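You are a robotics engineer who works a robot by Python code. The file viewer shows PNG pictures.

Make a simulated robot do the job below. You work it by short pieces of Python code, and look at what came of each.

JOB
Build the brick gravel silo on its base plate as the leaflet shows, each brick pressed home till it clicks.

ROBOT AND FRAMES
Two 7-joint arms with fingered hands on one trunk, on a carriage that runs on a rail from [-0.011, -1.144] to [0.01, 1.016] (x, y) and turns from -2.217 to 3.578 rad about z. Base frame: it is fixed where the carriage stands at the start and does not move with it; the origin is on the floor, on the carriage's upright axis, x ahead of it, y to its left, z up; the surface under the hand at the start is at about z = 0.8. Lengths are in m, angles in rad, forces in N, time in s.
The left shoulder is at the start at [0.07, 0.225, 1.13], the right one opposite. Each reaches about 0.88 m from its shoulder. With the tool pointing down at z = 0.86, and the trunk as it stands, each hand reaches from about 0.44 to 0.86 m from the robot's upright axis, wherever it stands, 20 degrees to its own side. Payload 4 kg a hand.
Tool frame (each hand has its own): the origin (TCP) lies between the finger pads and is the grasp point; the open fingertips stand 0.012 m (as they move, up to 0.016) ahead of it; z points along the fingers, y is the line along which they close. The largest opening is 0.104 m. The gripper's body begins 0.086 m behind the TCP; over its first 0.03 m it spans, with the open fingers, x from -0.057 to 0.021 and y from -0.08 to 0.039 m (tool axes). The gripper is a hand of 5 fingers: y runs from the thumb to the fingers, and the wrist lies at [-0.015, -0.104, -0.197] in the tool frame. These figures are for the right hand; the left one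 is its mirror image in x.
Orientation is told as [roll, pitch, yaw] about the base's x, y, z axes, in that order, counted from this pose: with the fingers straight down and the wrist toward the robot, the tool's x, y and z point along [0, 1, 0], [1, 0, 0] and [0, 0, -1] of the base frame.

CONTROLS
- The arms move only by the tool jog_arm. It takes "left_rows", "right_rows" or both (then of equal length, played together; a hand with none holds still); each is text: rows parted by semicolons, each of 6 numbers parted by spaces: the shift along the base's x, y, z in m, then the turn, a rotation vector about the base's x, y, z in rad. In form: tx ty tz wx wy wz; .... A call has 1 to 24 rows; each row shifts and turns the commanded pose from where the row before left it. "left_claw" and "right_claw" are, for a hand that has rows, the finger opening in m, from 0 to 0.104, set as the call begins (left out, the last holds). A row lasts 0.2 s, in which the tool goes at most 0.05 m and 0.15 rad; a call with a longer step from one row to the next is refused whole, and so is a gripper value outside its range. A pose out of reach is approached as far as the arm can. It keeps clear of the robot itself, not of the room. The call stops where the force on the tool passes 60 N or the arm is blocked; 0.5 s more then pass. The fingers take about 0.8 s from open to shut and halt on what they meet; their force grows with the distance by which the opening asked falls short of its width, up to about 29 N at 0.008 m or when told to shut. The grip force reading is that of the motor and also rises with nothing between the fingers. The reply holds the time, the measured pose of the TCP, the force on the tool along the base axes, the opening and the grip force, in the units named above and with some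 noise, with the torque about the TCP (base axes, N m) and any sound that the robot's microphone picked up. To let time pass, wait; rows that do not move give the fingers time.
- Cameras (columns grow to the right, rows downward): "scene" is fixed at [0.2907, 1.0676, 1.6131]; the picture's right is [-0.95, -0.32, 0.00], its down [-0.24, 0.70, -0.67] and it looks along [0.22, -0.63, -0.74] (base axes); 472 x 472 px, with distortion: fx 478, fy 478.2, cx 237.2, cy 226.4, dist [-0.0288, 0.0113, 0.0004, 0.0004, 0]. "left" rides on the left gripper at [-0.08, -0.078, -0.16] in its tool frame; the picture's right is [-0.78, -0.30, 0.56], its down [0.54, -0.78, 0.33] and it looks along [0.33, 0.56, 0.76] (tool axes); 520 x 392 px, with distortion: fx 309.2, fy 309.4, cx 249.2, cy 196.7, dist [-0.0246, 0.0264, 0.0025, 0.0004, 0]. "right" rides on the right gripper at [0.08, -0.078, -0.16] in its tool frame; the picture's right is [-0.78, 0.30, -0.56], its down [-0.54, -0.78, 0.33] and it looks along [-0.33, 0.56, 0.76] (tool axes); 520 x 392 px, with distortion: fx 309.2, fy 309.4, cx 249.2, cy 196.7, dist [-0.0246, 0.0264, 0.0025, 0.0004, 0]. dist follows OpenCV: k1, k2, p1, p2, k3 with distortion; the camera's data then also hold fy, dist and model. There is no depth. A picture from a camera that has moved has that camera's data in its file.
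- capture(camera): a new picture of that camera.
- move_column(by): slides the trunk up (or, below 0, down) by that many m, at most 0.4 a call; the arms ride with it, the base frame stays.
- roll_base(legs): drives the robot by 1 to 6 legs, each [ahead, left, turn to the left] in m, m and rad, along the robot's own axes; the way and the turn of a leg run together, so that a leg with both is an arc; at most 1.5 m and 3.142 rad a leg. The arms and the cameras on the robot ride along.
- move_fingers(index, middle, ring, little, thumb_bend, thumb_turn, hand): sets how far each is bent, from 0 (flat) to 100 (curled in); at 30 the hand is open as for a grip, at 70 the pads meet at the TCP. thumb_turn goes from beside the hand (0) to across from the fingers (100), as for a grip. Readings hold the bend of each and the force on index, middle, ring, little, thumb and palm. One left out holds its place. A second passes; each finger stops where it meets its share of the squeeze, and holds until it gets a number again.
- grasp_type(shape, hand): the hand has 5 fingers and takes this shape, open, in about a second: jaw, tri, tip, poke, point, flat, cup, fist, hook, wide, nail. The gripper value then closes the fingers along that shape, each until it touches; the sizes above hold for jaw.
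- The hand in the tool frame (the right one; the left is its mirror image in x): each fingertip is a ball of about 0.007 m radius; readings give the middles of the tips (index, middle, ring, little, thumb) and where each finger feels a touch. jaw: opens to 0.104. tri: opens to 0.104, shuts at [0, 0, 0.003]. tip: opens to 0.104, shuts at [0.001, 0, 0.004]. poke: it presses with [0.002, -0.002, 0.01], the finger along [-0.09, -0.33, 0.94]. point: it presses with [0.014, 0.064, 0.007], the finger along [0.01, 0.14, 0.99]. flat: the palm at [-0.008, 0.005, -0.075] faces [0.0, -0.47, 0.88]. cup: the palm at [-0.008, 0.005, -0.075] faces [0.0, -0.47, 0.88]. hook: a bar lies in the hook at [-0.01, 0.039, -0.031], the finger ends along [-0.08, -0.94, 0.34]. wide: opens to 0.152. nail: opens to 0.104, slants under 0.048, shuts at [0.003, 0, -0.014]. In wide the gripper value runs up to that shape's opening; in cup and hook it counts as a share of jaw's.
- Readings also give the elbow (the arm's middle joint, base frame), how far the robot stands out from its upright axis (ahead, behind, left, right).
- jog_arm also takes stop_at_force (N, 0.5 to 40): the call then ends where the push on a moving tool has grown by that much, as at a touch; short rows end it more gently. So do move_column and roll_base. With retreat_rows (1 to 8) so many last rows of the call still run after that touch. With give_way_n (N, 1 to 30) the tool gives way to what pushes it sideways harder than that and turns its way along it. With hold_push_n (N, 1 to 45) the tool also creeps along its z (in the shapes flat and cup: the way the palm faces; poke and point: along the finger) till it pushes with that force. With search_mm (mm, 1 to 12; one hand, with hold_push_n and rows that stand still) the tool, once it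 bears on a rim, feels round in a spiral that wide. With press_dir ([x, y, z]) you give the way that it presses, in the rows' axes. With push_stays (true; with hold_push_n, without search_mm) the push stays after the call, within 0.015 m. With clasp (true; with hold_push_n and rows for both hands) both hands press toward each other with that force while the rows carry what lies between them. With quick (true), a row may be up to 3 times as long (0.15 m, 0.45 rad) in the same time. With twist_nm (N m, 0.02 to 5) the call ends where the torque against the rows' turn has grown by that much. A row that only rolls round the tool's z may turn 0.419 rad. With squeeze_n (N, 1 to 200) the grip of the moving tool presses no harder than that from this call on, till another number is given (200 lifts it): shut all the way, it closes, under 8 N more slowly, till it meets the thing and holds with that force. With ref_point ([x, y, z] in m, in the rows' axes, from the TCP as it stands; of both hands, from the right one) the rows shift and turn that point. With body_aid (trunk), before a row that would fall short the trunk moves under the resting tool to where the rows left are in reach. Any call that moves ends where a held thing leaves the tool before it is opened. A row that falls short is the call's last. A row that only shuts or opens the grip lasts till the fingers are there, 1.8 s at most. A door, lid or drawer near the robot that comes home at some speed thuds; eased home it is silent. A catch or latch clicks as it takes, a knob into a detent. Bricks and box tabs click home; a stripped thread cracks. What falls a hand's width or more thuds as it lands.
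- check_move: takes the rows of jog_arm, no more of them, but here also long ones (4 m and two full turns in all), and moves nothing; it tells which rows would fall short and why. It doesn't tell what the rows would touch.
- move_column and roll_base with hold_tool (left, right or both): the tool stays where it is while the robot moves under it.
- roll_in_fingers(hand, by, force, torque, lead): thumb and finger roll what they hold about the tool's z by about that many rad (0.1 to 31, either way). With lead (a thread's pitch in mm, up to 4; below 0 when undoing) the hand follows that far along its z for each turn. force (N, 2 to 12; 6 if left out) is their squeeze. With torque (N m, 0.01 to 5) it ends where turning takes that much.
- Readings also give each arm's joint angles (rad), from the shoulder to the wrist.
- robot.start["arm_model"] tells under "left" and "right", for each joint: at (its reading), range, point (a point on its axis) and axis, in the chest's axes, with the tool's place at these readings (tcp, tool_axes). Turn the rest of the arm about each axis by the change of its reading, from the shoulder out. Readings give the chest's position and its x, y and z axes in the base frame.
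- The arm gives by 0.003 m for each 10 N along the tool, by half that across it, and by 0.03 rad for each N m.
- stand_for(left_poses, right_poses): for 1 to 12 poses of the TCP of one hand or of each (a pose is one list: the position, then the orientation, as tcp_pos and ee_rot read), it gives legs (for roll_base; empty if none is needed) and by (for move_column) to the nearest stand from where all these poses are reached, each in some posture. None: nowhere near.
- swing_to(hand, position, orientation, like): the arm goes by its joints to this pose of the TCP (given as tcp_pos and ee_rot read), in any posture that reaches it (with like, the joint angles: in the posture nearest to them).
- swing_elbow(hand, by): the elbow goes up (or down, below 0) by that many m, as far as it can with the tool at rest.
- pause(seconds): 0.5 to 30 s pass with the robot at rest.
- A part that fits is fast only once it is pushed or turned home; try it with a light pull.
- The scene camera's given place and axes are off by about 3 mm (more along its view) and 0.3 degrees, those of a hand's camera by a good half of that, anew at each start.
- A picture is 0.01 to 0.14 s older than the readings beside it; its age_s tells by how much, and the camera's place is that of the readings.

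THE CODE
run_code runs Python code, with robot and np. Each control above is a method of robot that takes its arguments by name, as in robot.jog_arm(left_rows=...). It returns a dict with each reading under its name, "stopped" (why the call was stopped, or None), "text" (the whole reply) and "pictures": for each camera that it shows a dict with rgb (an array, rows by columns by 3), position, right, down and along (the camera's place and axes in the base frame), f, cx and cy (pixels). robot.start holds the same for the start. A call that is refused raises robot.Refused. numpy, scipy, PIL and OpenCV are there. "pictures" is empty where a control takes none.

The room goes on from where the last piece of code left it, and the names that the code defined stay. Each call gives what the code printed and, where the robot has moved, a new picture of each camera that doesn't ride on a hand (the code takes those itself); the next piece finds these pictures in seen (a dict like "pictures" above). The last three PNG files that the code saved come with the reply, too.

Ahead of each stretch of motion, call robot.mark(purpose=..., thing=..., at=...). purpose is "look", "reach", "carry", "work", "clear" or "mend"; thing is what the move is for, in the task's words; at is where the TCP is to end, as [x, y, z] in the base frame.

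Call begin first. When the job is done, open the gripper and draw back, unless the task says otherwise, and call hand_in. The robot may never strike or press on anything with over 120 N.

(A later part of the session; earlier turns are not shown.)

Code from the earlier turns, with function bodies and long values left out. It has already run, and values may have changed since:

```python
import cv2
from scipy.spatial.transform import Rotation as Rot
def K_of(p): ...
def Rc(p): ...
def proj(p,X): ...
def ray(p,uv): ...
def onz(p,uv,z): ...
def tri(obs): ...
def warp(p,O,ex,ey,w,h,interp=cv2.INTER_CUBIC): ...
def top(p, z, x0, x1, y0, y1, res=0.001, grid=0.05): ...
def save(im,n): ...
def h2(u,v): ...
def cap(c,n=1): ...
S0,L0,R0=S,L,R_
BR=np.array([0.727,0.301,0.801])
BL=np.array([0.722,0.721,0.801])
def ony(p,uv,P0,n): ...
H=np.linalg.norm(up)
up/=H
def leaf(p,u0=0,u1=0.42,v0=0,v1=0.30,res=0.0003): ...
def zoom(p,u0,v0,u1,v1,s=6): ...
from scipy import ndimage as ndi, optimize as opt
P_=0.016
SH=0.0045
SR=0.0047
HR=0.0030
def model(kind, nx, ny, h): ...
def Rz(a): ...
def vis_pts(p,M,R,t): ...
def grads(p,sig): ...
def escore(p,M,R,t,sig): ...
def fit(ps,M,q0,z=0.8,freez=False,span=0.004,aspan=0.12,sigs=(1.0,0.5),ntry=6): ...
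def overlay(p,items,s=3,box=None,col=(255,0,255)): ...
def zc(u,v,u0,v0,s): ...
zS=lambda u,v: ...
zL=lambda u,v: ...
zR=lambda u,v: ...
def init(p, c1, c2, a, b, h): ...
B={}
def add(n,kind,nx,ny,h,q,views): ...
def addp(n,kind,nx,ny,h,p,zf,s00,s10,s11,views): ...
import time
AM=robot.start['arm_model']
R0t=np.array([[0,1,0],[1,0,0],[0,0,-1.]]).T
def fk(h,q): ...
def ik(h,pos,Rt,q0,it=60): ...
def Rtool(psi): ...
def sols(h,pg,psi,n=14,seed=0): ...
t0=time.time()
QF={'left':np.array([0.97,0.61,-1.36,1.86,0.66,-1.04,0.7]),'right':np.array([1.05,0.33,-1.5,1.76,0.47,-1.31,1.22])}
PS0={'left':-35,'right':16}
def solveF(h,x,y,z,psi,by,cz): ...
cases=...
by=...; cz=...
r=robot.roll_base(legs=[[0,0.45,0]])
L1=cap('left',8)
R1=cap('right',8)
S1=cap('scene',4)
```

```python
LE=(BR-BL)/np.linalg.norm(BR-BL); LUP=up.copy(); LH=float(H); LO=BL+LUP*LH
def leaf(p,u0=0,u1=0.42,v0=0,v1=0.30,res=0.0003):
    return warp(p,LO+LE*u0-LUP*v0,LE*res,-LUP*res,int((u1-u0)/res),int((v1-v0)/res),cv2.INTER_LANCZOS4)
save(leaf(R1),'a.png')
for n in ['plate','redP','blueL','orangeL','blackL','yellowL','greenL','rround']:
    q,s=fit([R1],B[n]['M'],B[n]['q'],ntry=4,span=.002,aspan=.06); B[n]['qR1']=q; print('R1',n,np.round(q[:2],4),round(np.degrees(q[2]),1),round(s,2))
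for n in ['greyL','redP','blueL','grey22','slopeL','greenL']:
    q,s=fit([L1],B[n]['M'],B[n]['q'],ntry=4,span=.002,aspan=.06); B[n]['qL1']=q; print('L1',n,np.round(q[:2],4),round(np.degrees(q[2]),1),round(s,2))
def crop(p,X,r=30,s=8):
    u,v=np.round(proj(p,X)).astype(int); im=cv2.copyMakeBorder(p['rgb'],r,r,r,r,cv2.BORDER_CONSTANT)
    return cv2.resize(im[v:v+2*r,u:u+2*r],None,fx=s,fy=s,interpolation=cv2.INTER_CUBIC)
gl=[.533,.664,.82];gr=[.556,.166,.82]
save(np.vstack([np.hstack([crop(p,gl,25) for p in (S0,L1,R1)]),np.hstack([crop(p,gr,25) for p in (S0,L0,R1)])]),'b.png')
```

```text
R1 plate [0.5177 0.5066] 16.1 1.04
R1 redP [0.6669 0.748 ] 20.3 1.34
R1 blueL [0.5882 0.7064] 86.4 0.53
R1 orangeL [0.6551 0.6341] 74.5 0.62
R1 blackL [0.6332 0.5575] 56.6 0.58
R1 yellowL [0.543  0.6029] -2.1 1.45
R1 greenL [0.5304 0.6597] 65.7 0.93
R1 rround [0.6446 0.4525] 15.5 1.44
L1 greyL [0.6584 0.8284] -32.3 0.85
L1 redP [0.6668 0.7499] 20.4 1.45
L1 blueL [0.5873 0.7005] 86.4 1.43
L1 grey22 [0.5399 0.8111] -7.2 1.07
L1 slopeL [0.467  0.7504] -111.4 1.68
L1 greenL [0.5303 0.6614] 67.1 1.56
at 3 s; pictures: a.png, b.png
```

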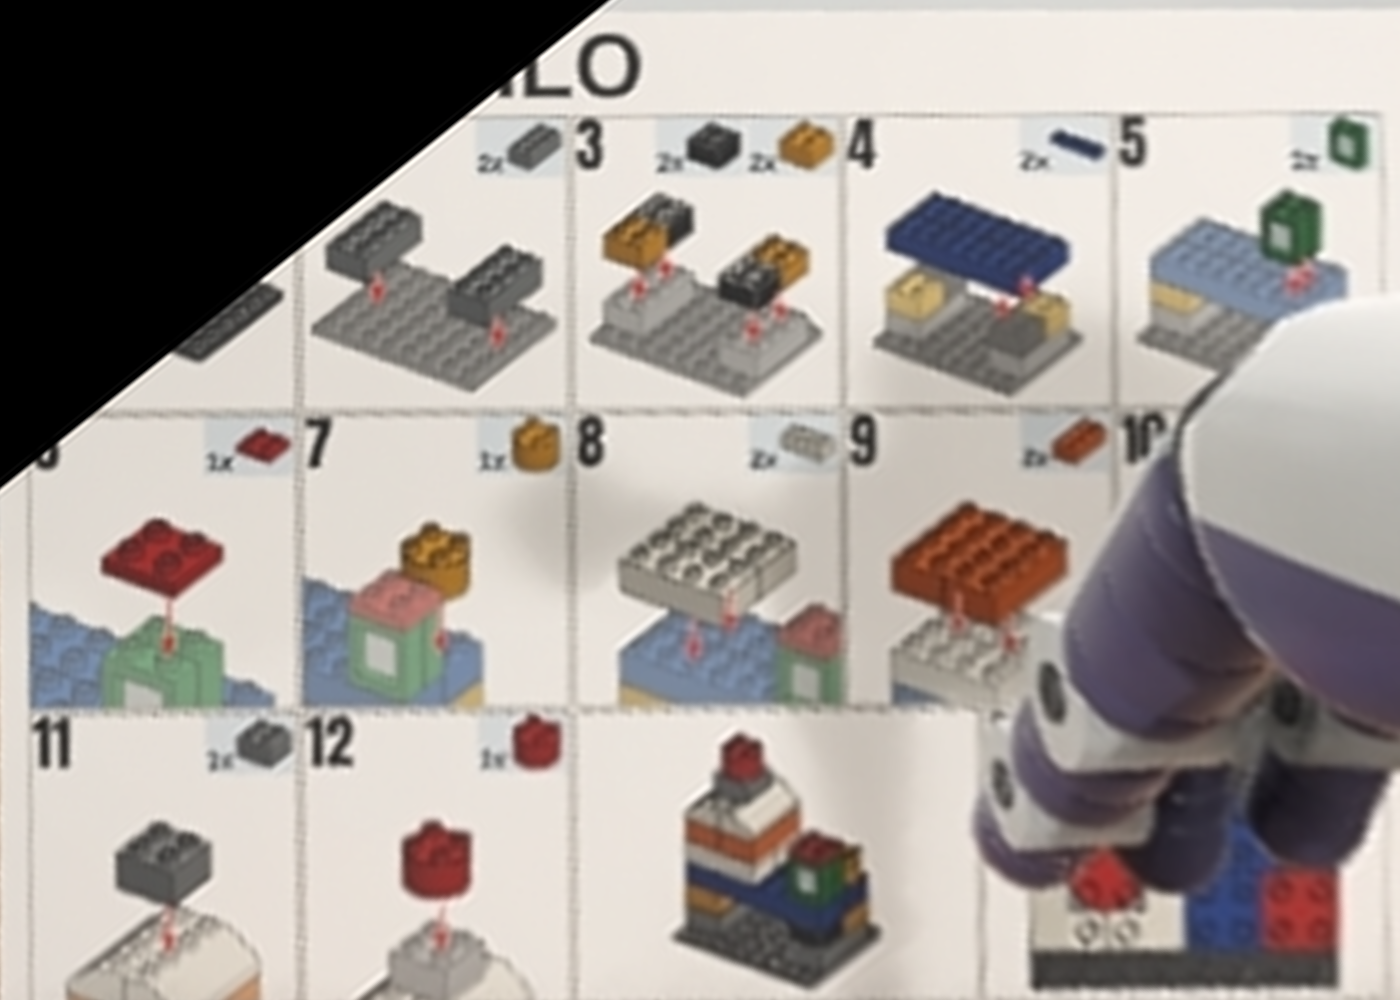

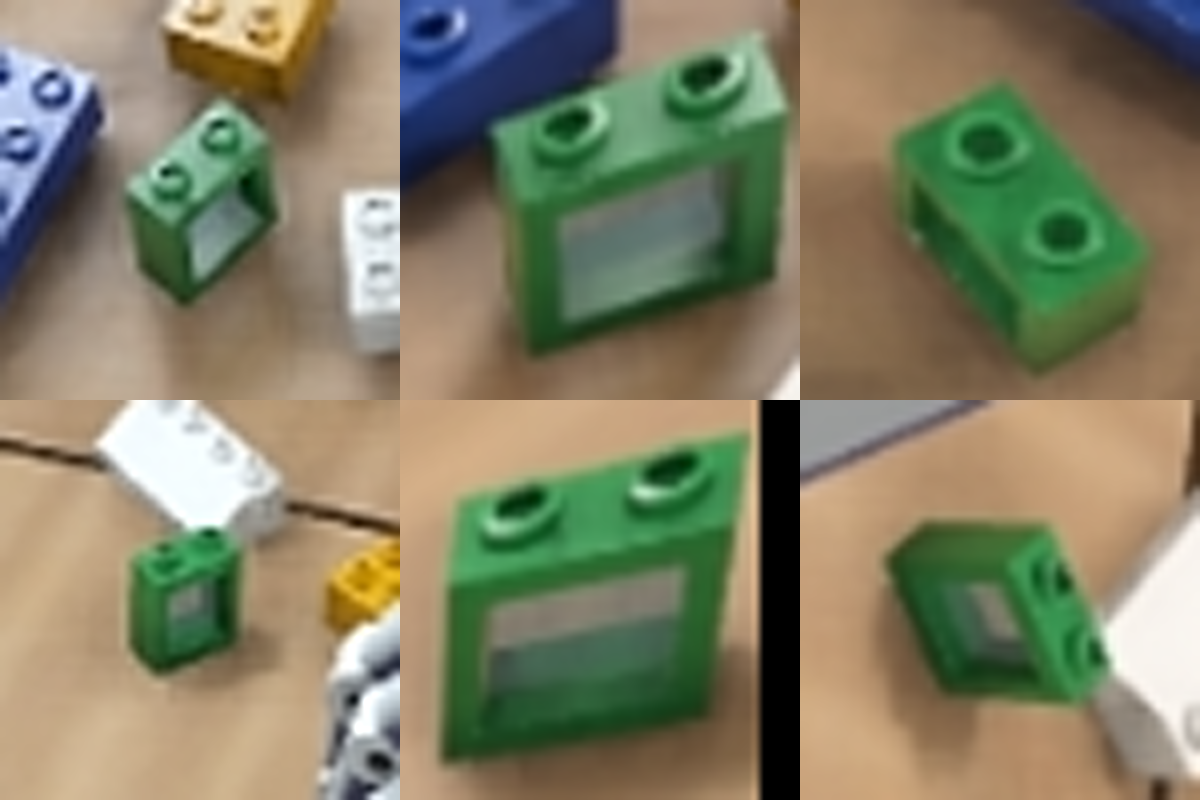

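```python
def rd(n=4):
    rs=[robot.capture(camera='scene') for _ in range(n)]
    o=dict(rs[-1])
    for k in o:
        if k.endswith(('tcp_pos','ee_rot','wrist_force','moment')) or k=='chest position':
            if k.endswith('ee_rot'): o[k]=np.mean([np.array(r[k])+2*np.pi*np.round((np.array(rs[-1][k])-r[k])/2/np.pi) for r in rs],0)
            else: o[k]=np.mean([r[k] for r in rs],0)
    return o,rs
r=robot.capture(camera='right'); print(list(r.keys()), r['text'])
CH=np.array([0.0043,0.445,1.1296])
q0s={'left':np.array([-0.546,1.182,1.208,2.21,1.452,-1.648,0.272]),'right':np.array([1.937,0.166,-1.501,1.745,-1.838,1.639,-1.581])}
for h,tg in [('right',(0.447,0.265,0.96,8.5)),('left',(0.60,0.83,0.97,-32))]:
    q,er,mg,el=solveF(h,tg[0]-CH[0],tg[1],tg[2],tg[3],CH[1],CH[2]); print(h,np.round(q,2),er,mg,el)
    for s in np.linspace(0,1,9):
        p,R,pts,_=fk(h,q0s[h]+(q-q0s[h])*s); print(np.round(p+CH,2),np.round(R[:,2],2),'elbow',np.round(pts[3]+CH,2),'wrist',np.round(pts[5]+CH,2))
```

```text
['stopped', 'text', 'taken', 'pictures'] taken
right [ 1.49  1.08 -1.37  2.41  1.04 -1.44  1.19] 4.409158694221373e-05 0.1011764564166362 [ 0.24865899 -0.06975697  1.11885243]
[0.5  0.52 1.08] [-0.  0. -1.] elbow [0.39 0.18 1.25] wrist [0.4  0.5  1.28]
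[0.43 0.57 1.07] [-0.39  0.5  -0.77] elbow [0.39 0.15 1.23] wrist [0.41 0.46 1.27]
[0.38 0.61 1.13] [-0.5   0.84 -0.2 ] elbow [0.39 0.11 1.21] wrist [0.41 0.43 1.25]
[0.38 0.61 1.21] [-0.16  0.92  0.35] elbow [0.37 0.07 1.19] wrist [0.41 0.39 1.24]
[0.44 0.57 1.25] [0.42 0.76 0.49] elbow [0.36 0.04 1.17] wrist [0.41 0.35 1.22]
[0.52 0.51 1.23] [0.86 0.48 0.16] elbow [0.34 0.01 1.16] wrist [0.4  0.32 1.2 ]
[0.56 0.43 1.15] [ 0.89  0.22 -0.41] elbow [ 0.31 -0.02  1.14] wrist [0.38 0.29 1.19]
[0.53 0.34 1.05] [ 0.52  0.06 -0.85] elbow [ 0.29 -0.05  1.13] wrist [0.37 0.26 1.17]
[0.45 0.26 0.96] [-0.  0. -1.] elbow [ 0.25 -0.07  1.12] wrist [0.35 0.23 1.16]
left [ 1.27  1.18 -1.06  1.54  1.6  -1.17 -0.25] 6.290244409592338e-06 0.832219809799335 [0.21274137 0.97744767 1.09611078]
[0.36 0.91 1.04] [-0. -0. -1.] elbow [0.02 0.99 1.03] wrist [0.26 0.93 1.24]
[0.4  0.89 1.02] [ 0.   -0.08 -1.  ] elbow [0.05 0.99 1.02] wrist [0.29 0.94 1.22]
[0.43 0.87 1.01] [-0.   -0.15 -0.99] elbow [0.08 0.99 1.01] wrist [0.33 0.94 1.2 ]
[0.47 0.85 1.  ] [-0.01 -0.18 -0.98] elbow [0.11 0.99 1.01] wrist [0.37 0.93 1.19]
[0.5  0.83 0.99] [-0.02 -0.19 -0.98] elbow [0.14 0.98 1.02] wrist [0.41 0.92 1.17]
[0.53 0.82 0.98] [-0.03 -0.17 -0.98] elbow [0.16 0.98 1.03] wrist [0.45 0.91 1.17]
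[0.55 0.81 0.98] [-0.03 -0.14 -0.99] elbow [0.19 0.98 1.05] wrist [0.48 0.9  1.16]
[0.58 0.81 0.97] [-0.02 -0.08 -1.  ] elbow [0.21 0.98 1.07] wrist [0.5  0.9  1.16]
[0.6  0.83 0.97] [ 0.  0. -1.] elbow [0.22 0.98 1.1 ] wrist [0.52 0.9  1.17]
at 3 s; pictures: none, as the robot has not moved
```

```python
def chk(h,start,poses):
    cur=np.array(start,float);rows=[]
    for p in poses:
        d=np.array(p,float)-cur; cur=np.array(p,float); rows.append(f'{d[0]:.4f} {d[1]:.4f} {d[2]:.4f} 0 0 {np.radians(d[3]):.4f}')
    try: return robot.check_move(**{h+'_rows':'; '.join(rows)})['text']
    except robot.Refused as ex: return 'refused '+str(ex)
sR=[0.5014,0.5168,1.083,0]; sL=[0.3648,0.9083,1.0396,0]
print(1,chk('right',sR,[(.447,.265,.88,8.5),(.447,.265,.81,8.5),(.47,.49,.85,16),(.47,.49,.81,16),(.492,.133,.86,-30),(.492,.133,.81,-30),(.475,.48,.83,16),(.74,.2,.81,-4),(.52,.49,.9,-74),(.52,.49,.85,-74)]))
print(2,chk('right',sR,[(.553,.164,.9,49),(.553,.164,.83,49),(.47,.5,.89,16),(.575,.089,.81,-37),(.565,.52,.96,-74),(.565,.52,.91,-74)]))
print(3,chk('left',sL,[(.658,.828,.88,-32),(.658,.828,.81,-32),(.565,.52,.85,-74),(.565,.52,.81,-74)]))
print(4,chk('left',sL,[(.543,.603,.88,-2),(.543,.603,.81,-2),(.56,.535,.83,16),(.47,.51,.83,16),(.587,.7,.81,-93)]))
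```

```text
1 every row is in reach
right fingertips at the last pose, as now bent (base frame): [[0.543, 0.435, 0.846], [0.527, 0.429, 0.845], [0.51, 0.425, 0.849], [0.495, 0.423, 0.868], [0.505, 0.546, 0.847]]
2 right hand would fall short: row 1, 2, 3 (row 1: joint 7 at its end (1 is at the shoulder); short by 0.064 m and 0.14 rad; another posture of the arm reaches the last pose; with body_aid the robot looks for a place from which the rows are in reach)
right fingertips at the last pose, as now bent (base frame): [[0.588, 0.465, 0.906], [0.572, 0.459, 0.905], [0.555, 0.455, 0.909], [0.54, 0.453, 0.928], [0.55, 0.576, 0.907]]
3 every row is in reach
left fingertips at the last pose, as now bent (base frame): [[0.575, 0.462, 0.807], [0.592, 0.466, 0.806], [0.609, 0.47, 0.81], [0.622, 0.477, 0.829], [0.549, 0.577, 0.808]]
4 every row is in reach
left fingertips at the last pose, as now bent (base frame): [[0.578, 0.642, 0.807], [0.595, 0.64, 0.806], [0.612, 0.638, 0.81], [0.627, 0.641, 0.829], [0.591, 0.759, 0.808]]
at 3 s; pictures: scene
```

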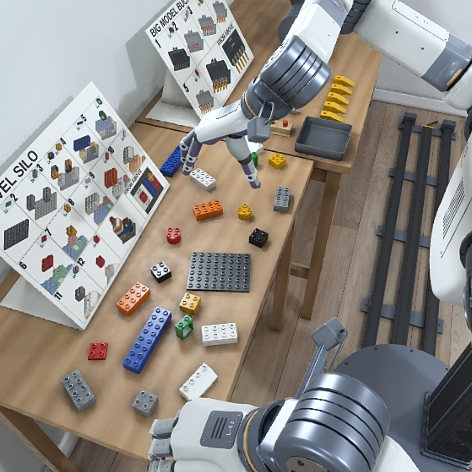

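```python
robot.mark(purpose='reach',thing='grey 2x4 bricks',at=[0.447,0.265,0.87])
r=robot.grasp_type(shape='tri',hand='right')
r=robot.grasp_type(shape='tri',hand='left')
print(r['text']); last=r
ps=[robot.capture(camera='right')['pictures']['right'] for _ in range(6)]
print(np.array([np.r_[p['position'],p['along']] for p in ps]))
save(overlay(ps[-1],[],2),'a.png')
```

```text
clock: 4.9
left_tcp_pos: [0.3649, 0.908, 1.0399]
left_ee_rot: [0.001, -0.001, -0.004]
left_wrist_force: [0.0, -0.5, 0.1]
left_moment: [0.03, 0.0, -0.02]
left_finger_gap: 0.1023
left_grasp_force: 0.0
left_shape: tri
left_bend: [31.0, 30.0, 92.0, 92.0, 30.0, 97.0]
left_finger forces: [0.0, 0.0, 0.0, 0.0, 0.0, 0.1]
left_fingertips: [[-0.008, 0.0584, 0.0024], [0.0093, 0.0593, 0.0036], [0.0252, -0.007, -0.049], [0.0369, -0.0088, -0.0567], [-0.0002, -0.0591, 0.002]]
left_joint angles: [-0.546, 1.182, 1.21, 2.211, 1.452, -1.648, 0.272]
left_elbow: [0.0246, 0.9929, 1.0313]
right_tcp_pos: [0.5015, 0.5165, 1.083]
right_ee_rot: [0.001, 0.001, -0.003]
right_wrist_force: [-0.3, 0.0, -0.8]
right_moment: [-0.02, 0.0, -0.01]
right_finger_gap: 0.1019
right_grasp_force: 0.0
right_shape: tri
right_bend: [31.0, 30.0, 95.0, 96.0, 30.0, 97.0]
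right_finger forces: [0.0, 0.0, 0.1, 0.0, 0.1, 0.0]
right_fingertips: [[0.0082, 0.0589, 0.0031], [-0.009, 0.0587, 0.0038], [-0.0253, -0.0074, -0.054], [-0.0364, -0.0078, -0.062], [-0.0006, -0.0606, 0.0023]]
right_joint angles: [1.937, 0.166, -1.501, 1.745, -1.838, 1.639, -1.581]
right_elbow: [0.3886, 0.1804, 1.2536]
trunk travel left (down, up): [-0.625, 0.315]
robot x, y, heading: [0.0031, 0.4466, -0.004]
stands out: [0.574, 0.228, 0.792, 1.809]
chest position: [0.0044, 0.4447, 1.1296]
chest axes: [[1.0, -0.0038, 0.0], [0.0038, 1.0, 0.0], [0.0, 0.0, 1.0]]
[[ 0.4254  0.5976  1.2431  0.5541 -0.3366 -0.7614]
 [ 0.4254  0.5976  1.2431  0.5541 -0.3366 -0.7614]
 [ 0.4254  0.5976  1.2431  0.5541 -0.3366 -0.7614]
 [ 0.4254  0.5976  1.2431  0.5541 -0.3366 -0.7614]
 [ 0.4254  0.5976  1.2431  0.5541 -0.3366 -0.7614]
 [ 0.4254  0.5976  1.2431  0.5541 -0.3366 -0.7614]]
at 5 s; pictures: scene, a.png
```

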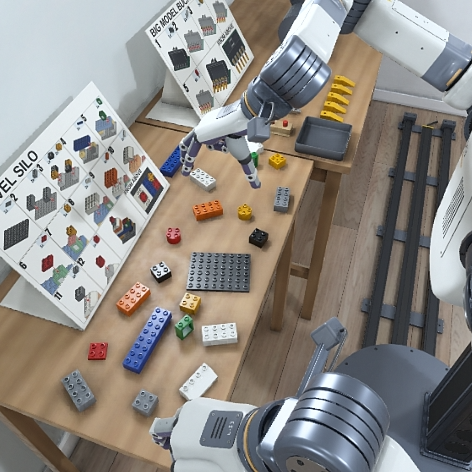

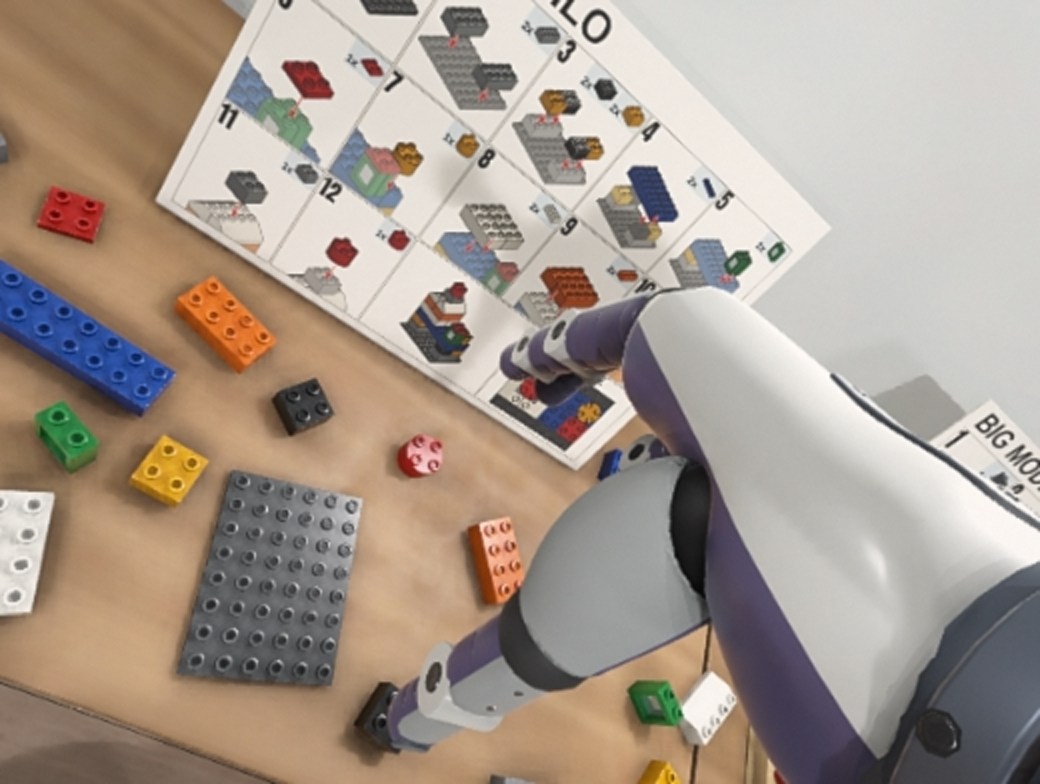

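```python
def Rof(r,h): return Rot.from_euler('xyz',r[h+'_ee_rot']).as_matrix()@R0t
def mount(p,r,h):
    R=Rof(r,h); return R.T@(p['position']-np.array(r[h+'_tcp_pos'])),Rc(p)@R
st=robot.start
r1={'right_tcp_pos':[0.5014,0.5168,1.083],'right_ee_rot':[0.001,0.001,-0.003],'left_tcp_pos':[0.3648,0.9083,1.0396],'left_ee_rot':[0.001,-0.001,-0.006]}
L2=cap('left',4);R2=cap('right',4)
for h,lst in [('right',[(R0,st),(R1,r1),(R2,last)]),('left',[(L0,st),(L1,r1),(L2,last)])]:
    for p,r in lst:
        t,R=mount(p,r,h); print(h,p['position'],np.round(t,4),np.round(R.ravel(),4))
print(type(last['right_tcp_pos']),last['right_tcp_pos'],last['right_ee_rot'])
print(S0['position'],S1['position'],S0['along'],S1['along'])
```

```text
right [0.4196 0.1538 1.2446] [ 0.0811 -0.0788 -0.1629] [-0.7752  0.2966 -0.5578 -0.5356 -0.7768  0.3312 -0.3351  0.5554  0.7611]
right [0.4253 0.598  1.243 ] [ 0.0811 -0.0765 -0.1598] [-0.7749  0.2957 -0.5586 -0.5354 -0.7768  0.3315 -0.3359  0.556   0.7603]
right [0.4254 0.5976 1.2431] [ 0.081  -0.0765 -0.1599] [-0.7753  0.2956 -0.5582 -0.5351 -0.777   0.3317 -0.3357  0.5559  0.7605]
left [0.2822 0.3834 1.1995] [-0.0809 -0.0771 -0.1591] [-0.7743 -0.2967  0.559   0.5368 -0.7757  0.3319  0.3351  0.5571  0.7598]
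left [0.2868 0.8273 1.1994] [-0.0813 -0.0774 -0.16  ] [-0.7774 -0.2958  0.5551  0.533  -0.7784  0.3316  0.334   0.5537  0.7628]
left [0.2869 0.827  1.1997] [-0.0812 -0.0775 -0.16  ] [-0.7766 -0.2972  0.5554  0.5345 -0.7774  0.3314  0.3333  0.5543  0.7626]
<class 'list'> [0.5015, 0.5165, 1.083] [0.001, 0.001, -0.003]
[0.2907 1.0676 1.6131] [0.2907 1.0676 1.6131] [ 0.2157 -0.6337 -0.7429] [ 0.2157 -0.6337 -0.7429]
at 5 s; pictures: none, as the robot has not moved
```

```python
LOG=[]
def pose(h,r=None):
    r=r or last; return np.array(r[h+'_tcp_pos'],float),Rof(r,h)
def yaw_of(R): return np.degrees(np.arctan2(R[1,1],R[0,1]))
def curve(pts,rad=0.03):
    pts=[np.array(p,float) for p in pts]; out=[pts[0]]
    for a,b,c in zip(pts,pts[1:],pts[2:]):
        r1=min(rad,np.linalg.norm(b-a)*.5);r2=min(rad,np.linalg.norm(c-b)*.5)
        p=b+(a-b)/max(np.linalg.norm(a-b),1e-9)*r1;q=b+(c-b)/max(np.linalg.norm(c-b),1e-9)*r2
        for t in np.linspace(0,1,12): out.append((1-t)**2*p+2*t*(1-t)*b+t*t*q)
    out.append(pts[-1]); out=np.array(out); s=np.r_[0,np.cumsum(np.linalg.norm(np.diff(out,axis=0),axis=1))]
    return out,s
def plan(h,wps,Rt,n=None,vmax=0.042,wmax=0.135,t0=0.0,t1=1.0,rad=0.03):
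    # smooth rows through wps; the turn runs between the path shares t0 and t1
    p0,R=pose(h); C,s=curve([p0]+list(wps),rad); Ls=max(s[-1],1e-9)
    if np.isscalar(Rt): Rt=Rtool(Rt)
    w=Rot.from_matrix(Rt@R.T).as_rotvec()
    def mk(n):
        k=np.arange(n)+.5; v=np.minimum(1,np.minimum(k,n-k)/2.2+.05); u=np.r_[0,np.cumsum(v)]/v.sum()
        P=np.stack([np.interp(u*Ls,s,C[:,i]) for i in range(3)],1)
        a=np.clip((u-t0)/(t1-t0),0,1)
        return np.c_[np.diff(P,axis=0),np.diff(a)[:,None]*w]
    if n: return mk(n)
    for n in range(1,49):
        rows=mk(n)
        if np.linalg.norm(rows[:,:3],axis=1).max()<=vmax and np.linalg.norm(rows[:,3:],axis=1).max()<=wmax: return rows
def txt(rows): return '; '.join(' '.join(f'{v:.5f}' for v in r) for r in np.atleast_2d(rows))
def show(r,h):
    t=np.array(r[h+'_fingertips'])*1000
    print(f"[{h}] t={r['clock']} stop={r['stopped']} pos={r[h+'_tcp_pos']} rot={np.round(np.degrees(r[h+'_ee_rot']),1)} F={r[h+'_wrist_force']} M={r[h+'_moment']} gap={r[h+'_finger_gap']} grip={r[h+'_grasp_force']} ff={r[h+'_finger forces']}")
    print('   tips',np.round(t[[0,1,4]],1).tolist(),'q',r[h+'_joint angles'])
    std=('clock','left_','right_','trunk travel','robot x','stands out','chest ')
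    ex=[l for l in r['text'].split('\n') if not l.startswith(std) or 'touch' in l or 'mean' in l]
    if ex: print('   >>',' | '.join(ex))
def jog(rows,claw=None,quiet=False,**kw):
    global last
    a={h+'_rows':txt(v) for h,v in rows.items()}
    for h,c in (claw or {}).items(): a[h+'_claw']=float(c)
    last=robot.jog_arm(**a,**kw); LOG.append(last)
    if not quiet:
        for h in rows: show(last,h)
    return last
def both(specs,claw=None,**kw):
    n=max(len(plan(h,*s[:2],**(s[2] if len(s)>2 else {}))) for h,s in specs.items())
    rows={h:plan(h,*s[:2],n=n,**(s[2] if len(s)>2 else {})) for h,s in specs.items()}
    ck=robot.check_move(**{h+'_rows':txt(v) for h,v in rows.items()})['text']
    if 'every row is in reach' not in ck: raise Exception(ck)
    return jog(rows,claw,**kw)
robot.mark(purpose='reach',thing='grey 2x4 bricks',at=[0.447,0.265,0.865])
both({'right':([[0.455,0.285,0.93],[0.447,0.265,0.865]],8.5),'left':([[0.63,0.835,0.93],[0.659,0.829,0.865]],-32.3)},{'right':0.052,'left':0.084})
pR=cap('right',4);pL=cap('left',4)
for h,p in(('right',pR),('left',pL)):
    t,R=mount(p,last,h); print(h,np.round(t,4),np.round(R.ravel(),4))
save(overlay(pR,[],2),'a.png');save(overlay(pL,[],2),'b.png')
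```

```text
[right] t=7.6 stop=None pos=[0.4474, 0.2649, 0.8634] rot=[ 0.2 -0.1  8.6] F=[-0.1, -0.1, 0.2] M=[0.01, 0.0, -0.01] gap=0.0511 grip=0.0 ff=[0.0, 0.0, 0.0, 0.0, 0.1, 0.0]
   tips [[8.8, 33.1, 3.7], [-8.6, 32.8, 4.0], [-0.4, -33.7, 3.1]] q [1.548, 1.059, -1.812, 2.384, -2.414, 1.206, -1.775]
   >> left joints allow a turn about the tool's z of: [0.0, -0.349] | right joints allow a turn about the tool's z of: [5.236, -0.698]
[left] t=7.6 stop=None pos=[0.659, 0.8299, 0.8643] rot=[ -0.1   0.3 -32.2] F=[-0.2, -0.2, 0.2] M=[0.0, 0.0, -0.02] gap=0.0826 grip=0.0 ff=[0.0, 0.0, 0.0, 0.0, 0.0, 0.0]
   tips [[-9.0, 48.3, 3.6], [8.6, 49.5, 3.8], [0.8, -50.1, 2.8]] q [-1.154, 2.283, 0.597, 1.258, 2.585, -0.538, -0.789]
   >> left joints allow a turn about the tool's z of: [0.0, -0.349] | right joints allow a turn about the tool's z of: [5.236, -0.698]
right [ 0.081  -0.0772 -0.1601] [-0.7749  0.2973 -0.5578 -0.5367 -0.7756  0.3321 -0.3339  0.5568  0.7606]
left [-0.0811 -0.0764 -0.159 ] [-0.7765 -0.2954  0.5566  0.5346 -0.7764  0.3338  0.3335  0.5568  0.7608]
at 8 s; pictures: scene, a.png, b.png
```

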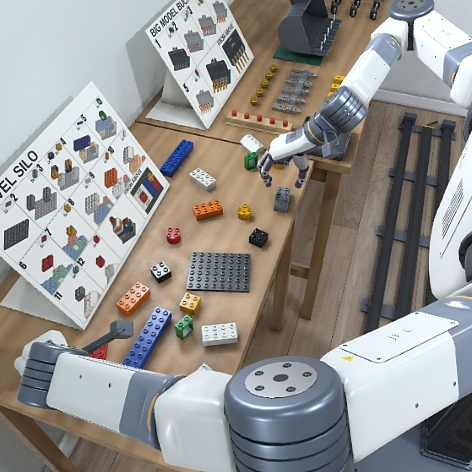

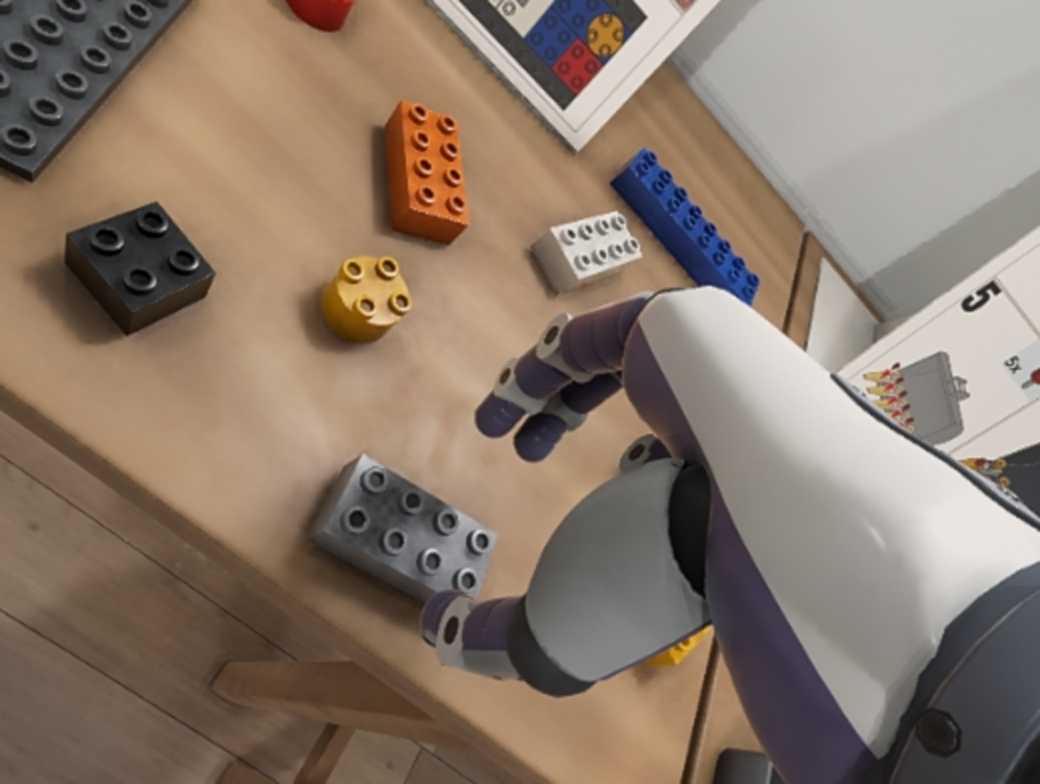

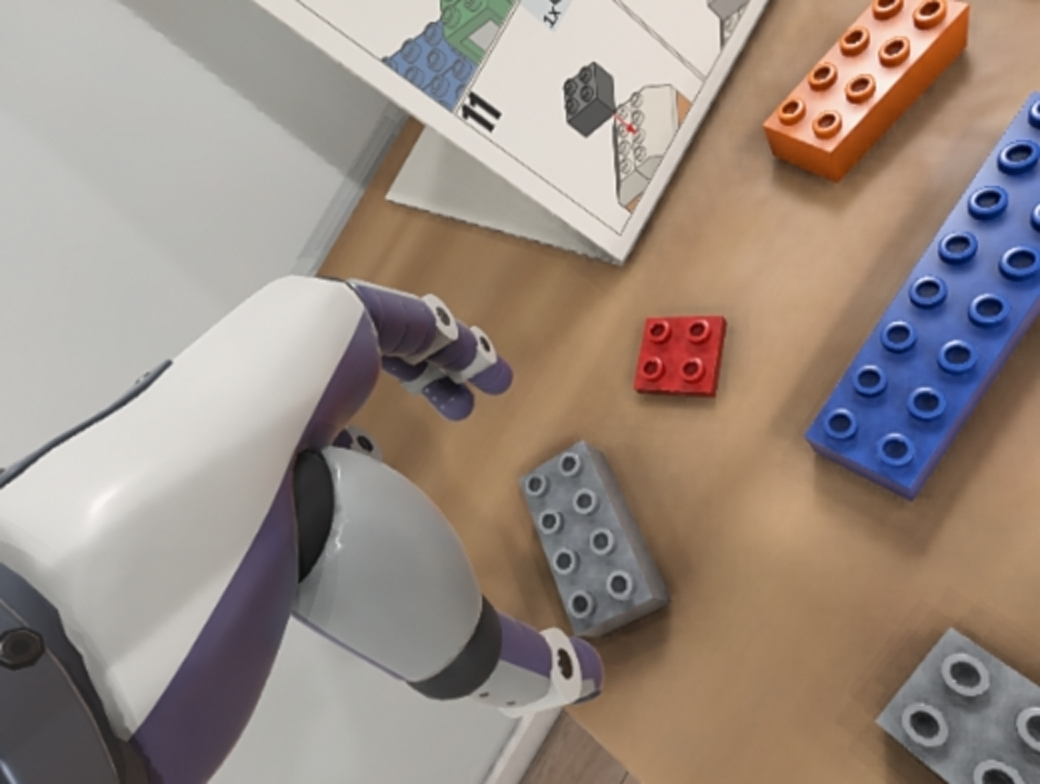

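```python
def orth(R):
    U,S_,V_=np.linalg.svd(R);return U@V_
MT={'right':(np.array([0.081,-0.0768,-0.160]),orth(np.array([-0.7751,0.2963,-0.5581,-0.5357,-0.7765,0.3316,-0.3352,0.556,0.7606]).reshape(3,3))),
    'left':(np.array([-0.0811,-0.0771,-0.1595]),orth(np.array([-0.7762,-0.2963,0.5565,0.5347,-0.777,0.3322,0.334,0.5555,0.7615]).reshape(3,3)))}
SHOTS=[]
def repose(p):
    t,Rm=MT[p['hand']]; R=Rm@p['tR'].T
    p['position']=p['tp']+p['tR']@t; p['right'],p['down'],p['along']=R; return p
def shot(h,n=4,r=None):
    p=cap(h,n); p['raw']={k:p[k].copy() for k in('position','right','down','along')}
    p['hand']=h; p['tp'],p['tR']=pose(h,r); p['tips']=np.array((r or last)[h+'_fingertips']); p['clock']=(r or last)['clock']; SHOTS.append(p); return repose(p)
pR=shot('right');pL=shot('left')
def fitb(p,n,z=0.8,freez=False,q0=None,store=False,**k):
    b=B[n]; q,s=fit([p],b['M'],b['q'] if q0 is None else q0,z=z,freez=freez,**k)
    if store: b['q']=q[:3].copy()
    print(n,np.round(q[:2],4),round(np.degrees(q[2]),2),'z',round(q[3],4),'s',round(s,2)); return q
for n,b in B.items():
    src=[k for k in('qL1','qR1') if k in b and not (k=='qR1' and n in('blueL','orangeL','blackL'))]
    if src: b['q']=b[src[0]][:3].copy()
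    elif 'qL' in b: b['q']=b['qL'][:3]+[-.003,-.002,0]
    elif 'qR' in b: b['q']=b['qR'][:3]+[-.002,-.001,0]
    else: b['q']=b['qS'][:3]+[-.0035,-.003,0]
for p,names,fn in[(pR,['greyR','blackR','yround','orangeR','whiteR'],'a.png'),(pL,['greyL','redP','blueL','orangeL'],'b.png')]:
    it=[]
    for n in names:
        q=fitb(p,n,span=.002,aspan=.04,ntry=4); it.append((B[n]['M'],Rz(q[2]),q[[0,1,3]])); fitb(p,n,freez=True,q0=q,ntry=1)
    save(overlay(p,it,4,(0,0,330,330) if p is pR else (220,0,520,330)),fn)
```

```text
greyR [0.4475 0.2667] 98.42 z 0.8 s 1.21
greyR [0.449  0.2657] 98.45 z 0.7965 s 1.33
blackR [0.4653 0.3977] -12.85 z 0.8 s 1.52
blackR [0.4679 0.3994] -12.85 z 0.7948 s 1.89
yround [0.5176 0.3356] -34.83 z 0.8 s 1.61
yround [0.5209 0.3356] -35.07 z 0.7957 s 1.69
orangeR [0.6001 0.3547] 37.36 z 0.8 s 1.56
orangeR [0.6047 0.3551] 37.69 z 0.7959 s 1.68
whiteR [0.6487 0.2621] -25.77 z 0.8 s 1.42
whiteR [0.6524 0.2612] -25.73 z 0.7973 s 1.45
greyL [0.6582 0.8284] -32.74 z 0.8 s 1.19
greyL [0.6597 0.8289] -32.72 z 0.7969 s 1.29
redP [0.6665 0.7505] 20.72 z 0.8 s 1.46
redP [0.669  0.7494] 20.59 z 0.7951 s 1.6
blueL [0.5876 0.7015] 86.29 z 0.8 s 0.92
blueL [0.588  0.7004] 86.38 z 0.7974 s 1.05
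orangeL [0.653 0.631] 74.99 z 0.8 s 1.57
orangeL [0.6548 0.6281] 74.8 z 0.7964 s 1.73
at 8 s; pictures: a.png, b.png
```

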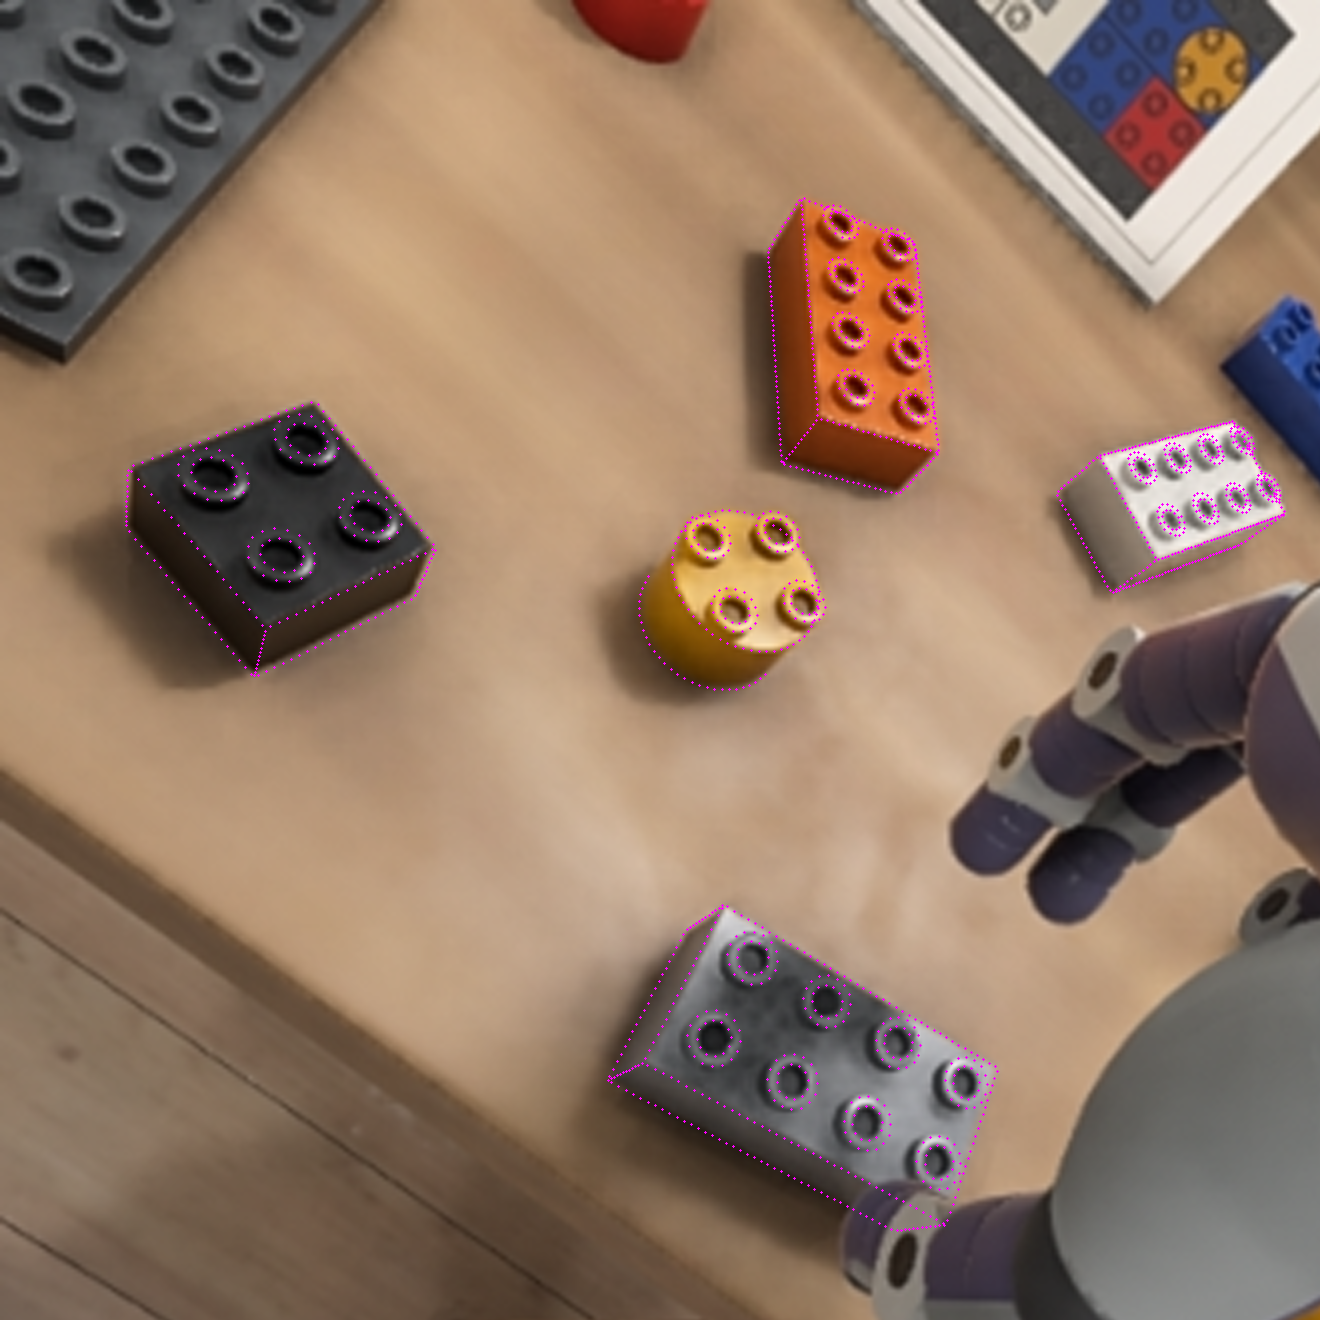

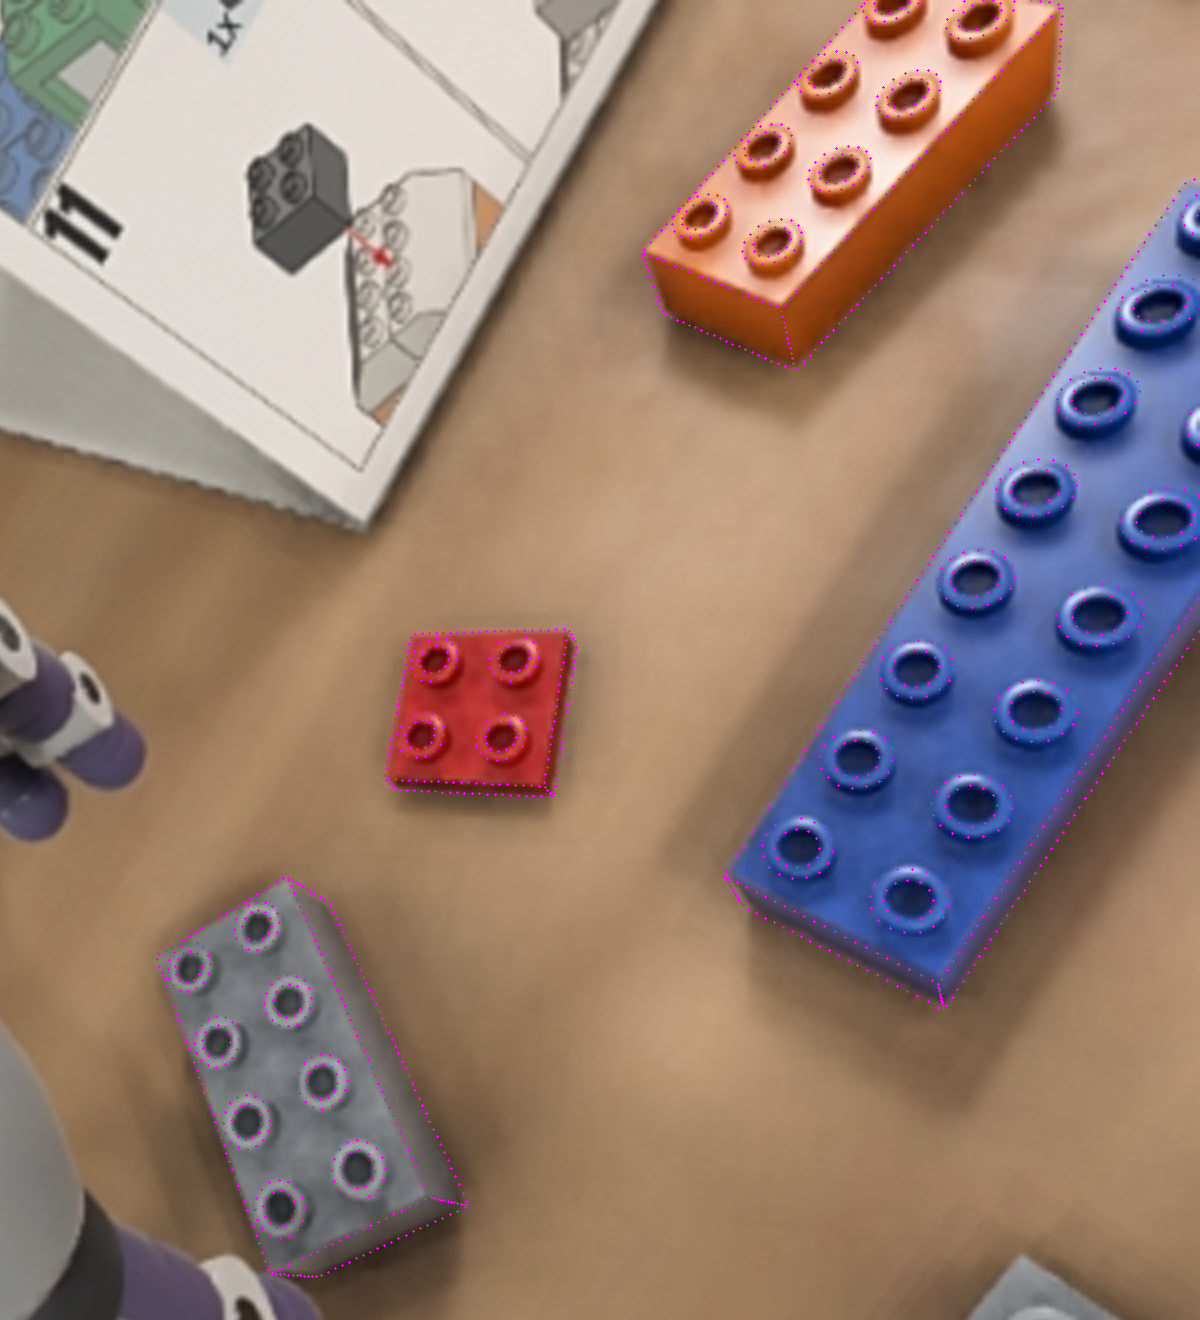

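```python
GAP=0.0001
def model(kind,nx,ny,h,SH_=None,SR_=None,HR_=None,gap=None):
    sh=SH if SH_ is None else SH_;sr=SR if SR_ is None else SR_;hr=HR if HR_ is None else HR_;gap=GAP if gap is None else gap
    E=[]
    def line(a,b,n1,n2,w=1,n=None):
        a=np.array(a,float);b=np.array(b,float);Lg=np.linalg.norm(b-a);n=n or max(2,int(round(Lg/0.0016)))
        t=((np.arange(n)+.5)/n)[:,None]; E.append(np.c_[a+t*(b-a),np.tile(np.r_[(b-a)/Lg,n1,n2,w],(n,1))])
    def circ(c,r,n,w,side=False):
        t=np.arange(n)*2*np.pi/n; d=np.c_[np.cos(t),np.sin(t),0*t]; nn=d if side else np.tile([0,0,1],(n,1))
        E.append(np.c_[np.array(c)+r*d,-d[:,1],d[:,0],0*t,nn,nn,w+0*t])
    a=nx*P_/2-gap;b=ny*P_/2-gap;Z=[0,0,1]
    studs=[((i-(nx-1)/2)*P_,(j-(ny-1)/2)*P_) for i in range(nx) for j in range(ny)]
    if kind=='round':
        circ([0,0,h],a,60,1);circ([0,0,0],a,60,.7,True)
    elif kind=='slope':
        studs=[s for s in studs if s[1]>0]; hl=0.004
        line([-a,b,h],[a,b,h],Z,Z);line([-a,0,h],[a,0,h],Z,Z,.3);line([-a,b,0],[a,b,0],[0,1,0],[0,1,0],.7);line([-a,-b,0],[a,-b,0],[0,-1,0],[0,-1,0],.7)
        line([-a,-b,hl],[a,-b,hl],[0,-.7,.7],[0,-1,0],.5)
        for s in(-1,1):
            line([s*a,0,h],[s*a,b,h],Z,Z);line([s*a,-b,0],[s*a,b,0],[s,0,0],[s,0,0],.7);line([s*a,b,0],[s*a,b,h],[s,0,0],[0,1,0]);line([s*a,0,h],[s*a,-b,hl],[s,0,0],[0,-.7,.7])
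    else:
        for s in(-1,1):
            line([-a,s*b,h],[a,s*b,h],Z,Z,1,nx*10);line([s*a,-b,h],[s*a,b,h],Z,Z,1,ny*10)
            line([-a,s*b,0],[a,s*b,0],[0,s,0],[0,s,0],.7,nx*10);line([s*a,-b,0],[s*a,b,0],[s,0,0],[s,0,0],.7,ny*10)
            for t in(-1,1): line([s*a,t*b,0],[s*a,t*b,h],[s,0,0],[0,t,0],1,12 if h>.012 else 3)
    for x,y in studs:
        circ([x,y,h+sh],sr,16,.5);circ([x,y,h+sh],hr,12,.7)
    return np.vstack(E),np.array([[x,y,h+sh] for x,y in studs])
for p,n in[(pR,'greyR'),(pR,'blackR'),(pR,'orangeR'),(pL,'greyL'),(pL,'orangeL'),(pL,'redP'),(pL,'blueL')]:
    b=B[n]; q=fit([p],b['M'],b['q'],freez=True,ntry=2,span=.001,aspan=.02)[0]
    def f(v):
        M,_=model(b['kind'],b['nx'],b['ny'],v[4]*1e-3,v[5]*1e-3,v[6]*1e-3,v[7]*1e-3,v[8]*1e-3)
        return -escore(p,M,Rz(q[2]+v[2]*.03),np.array([q[0]+v[0]*1e-3,q[1]+v[1]*1e-3,q[3]+v[3]*1e-3]),0.5)
    v=np.array([0,0,0,0,b['h']*1e3,4,4.7,3,.2])
    for k in range(2): v=opt.minimize(f,v,method='Nelder-Mead',options=dict(initial_simplex=np.vstack([v,v+np.eye(9)*.4]),xatol=.01,fatol=1e-4,maxfev=900)).x
    print(n,'z',round(q[3]+v[3]*1e-3,4),'h,sh,sr,hr,gap',np.round(v[4:],2),round(-f(v),2))
```

```text
greyR z 0.798 h,sh,sr,hr,gap [18.62  4.28  4.51  2.83  0.22] 1.37
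blackR z 0.799 h,sh,sr,hr,gap [18.21  4.43  4.77  2.85  0.32] 1.93
orangeR z 0.7977 h,sh,sr,hr,gap [18.43  4.96  4.81  2.47  0.42] 1.79
greyL z 0.7993 h,sh,sr,hr,gap [17.86  4.24  4.64  2.82  0.16] 1.33
orangeL z 0.7987 h,sh,sr,hr,gap [18.45  4.29  4.73  2.63  0.26] 1.82
redP z 0.7986 h,sh,sr,hr,gap [5.55 4.49 4.71 2.79 0.27] 1.65
blueL z 0.7979 h,sh,sr,hr,gap [19.11  4.4   4.5   2.87  0.27] 1.1
at 8 s; pictures: none, as the robot has not moved
```

```python
SH=0.0044;HR=0.0028;GAP=0.00025;TZ=0.7985
for n,b in B.items(): b['M'],b['st']=model(b['kind'],b['nx'],b['ny'],b['h']-0.0002)
def tipsov(p,s=8,box=(190,160,320,360)):
    im=cv2.resize(p['rgb'],None,fx=s,fy=s,interpolation=cv2.INTER_CUBIC)
    for t in p['tips'][[0,1,4]]:
        X=p['tp']+p['tR']@t; d=X-p['position'];d/=np.linalg.norm(d);a=np.cross(d,[0,0,1]);a/=np.linalg.norm(a);b=np.cross(d,a)
        th=np.linspace(0,2*np.pi,40)[:,None]
        for u,v in proj(p,X+0.007*(np.cos(th)*a+np.sin(th)*b)): cv2.circle(im,(int((u+.5)*s),int((v+.5)*s)),1,(0,255,0),-1)
    return im[box[1]*s:box[3]*s,box[0]*s:box[2]*s]
save(np.hstack([tipsov(pR,6,(195,160,310,360)),tipsov(pL,6,(195,160,310,360))]),'a.png')
```

```text
at 8 s; pictures: a.png
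```

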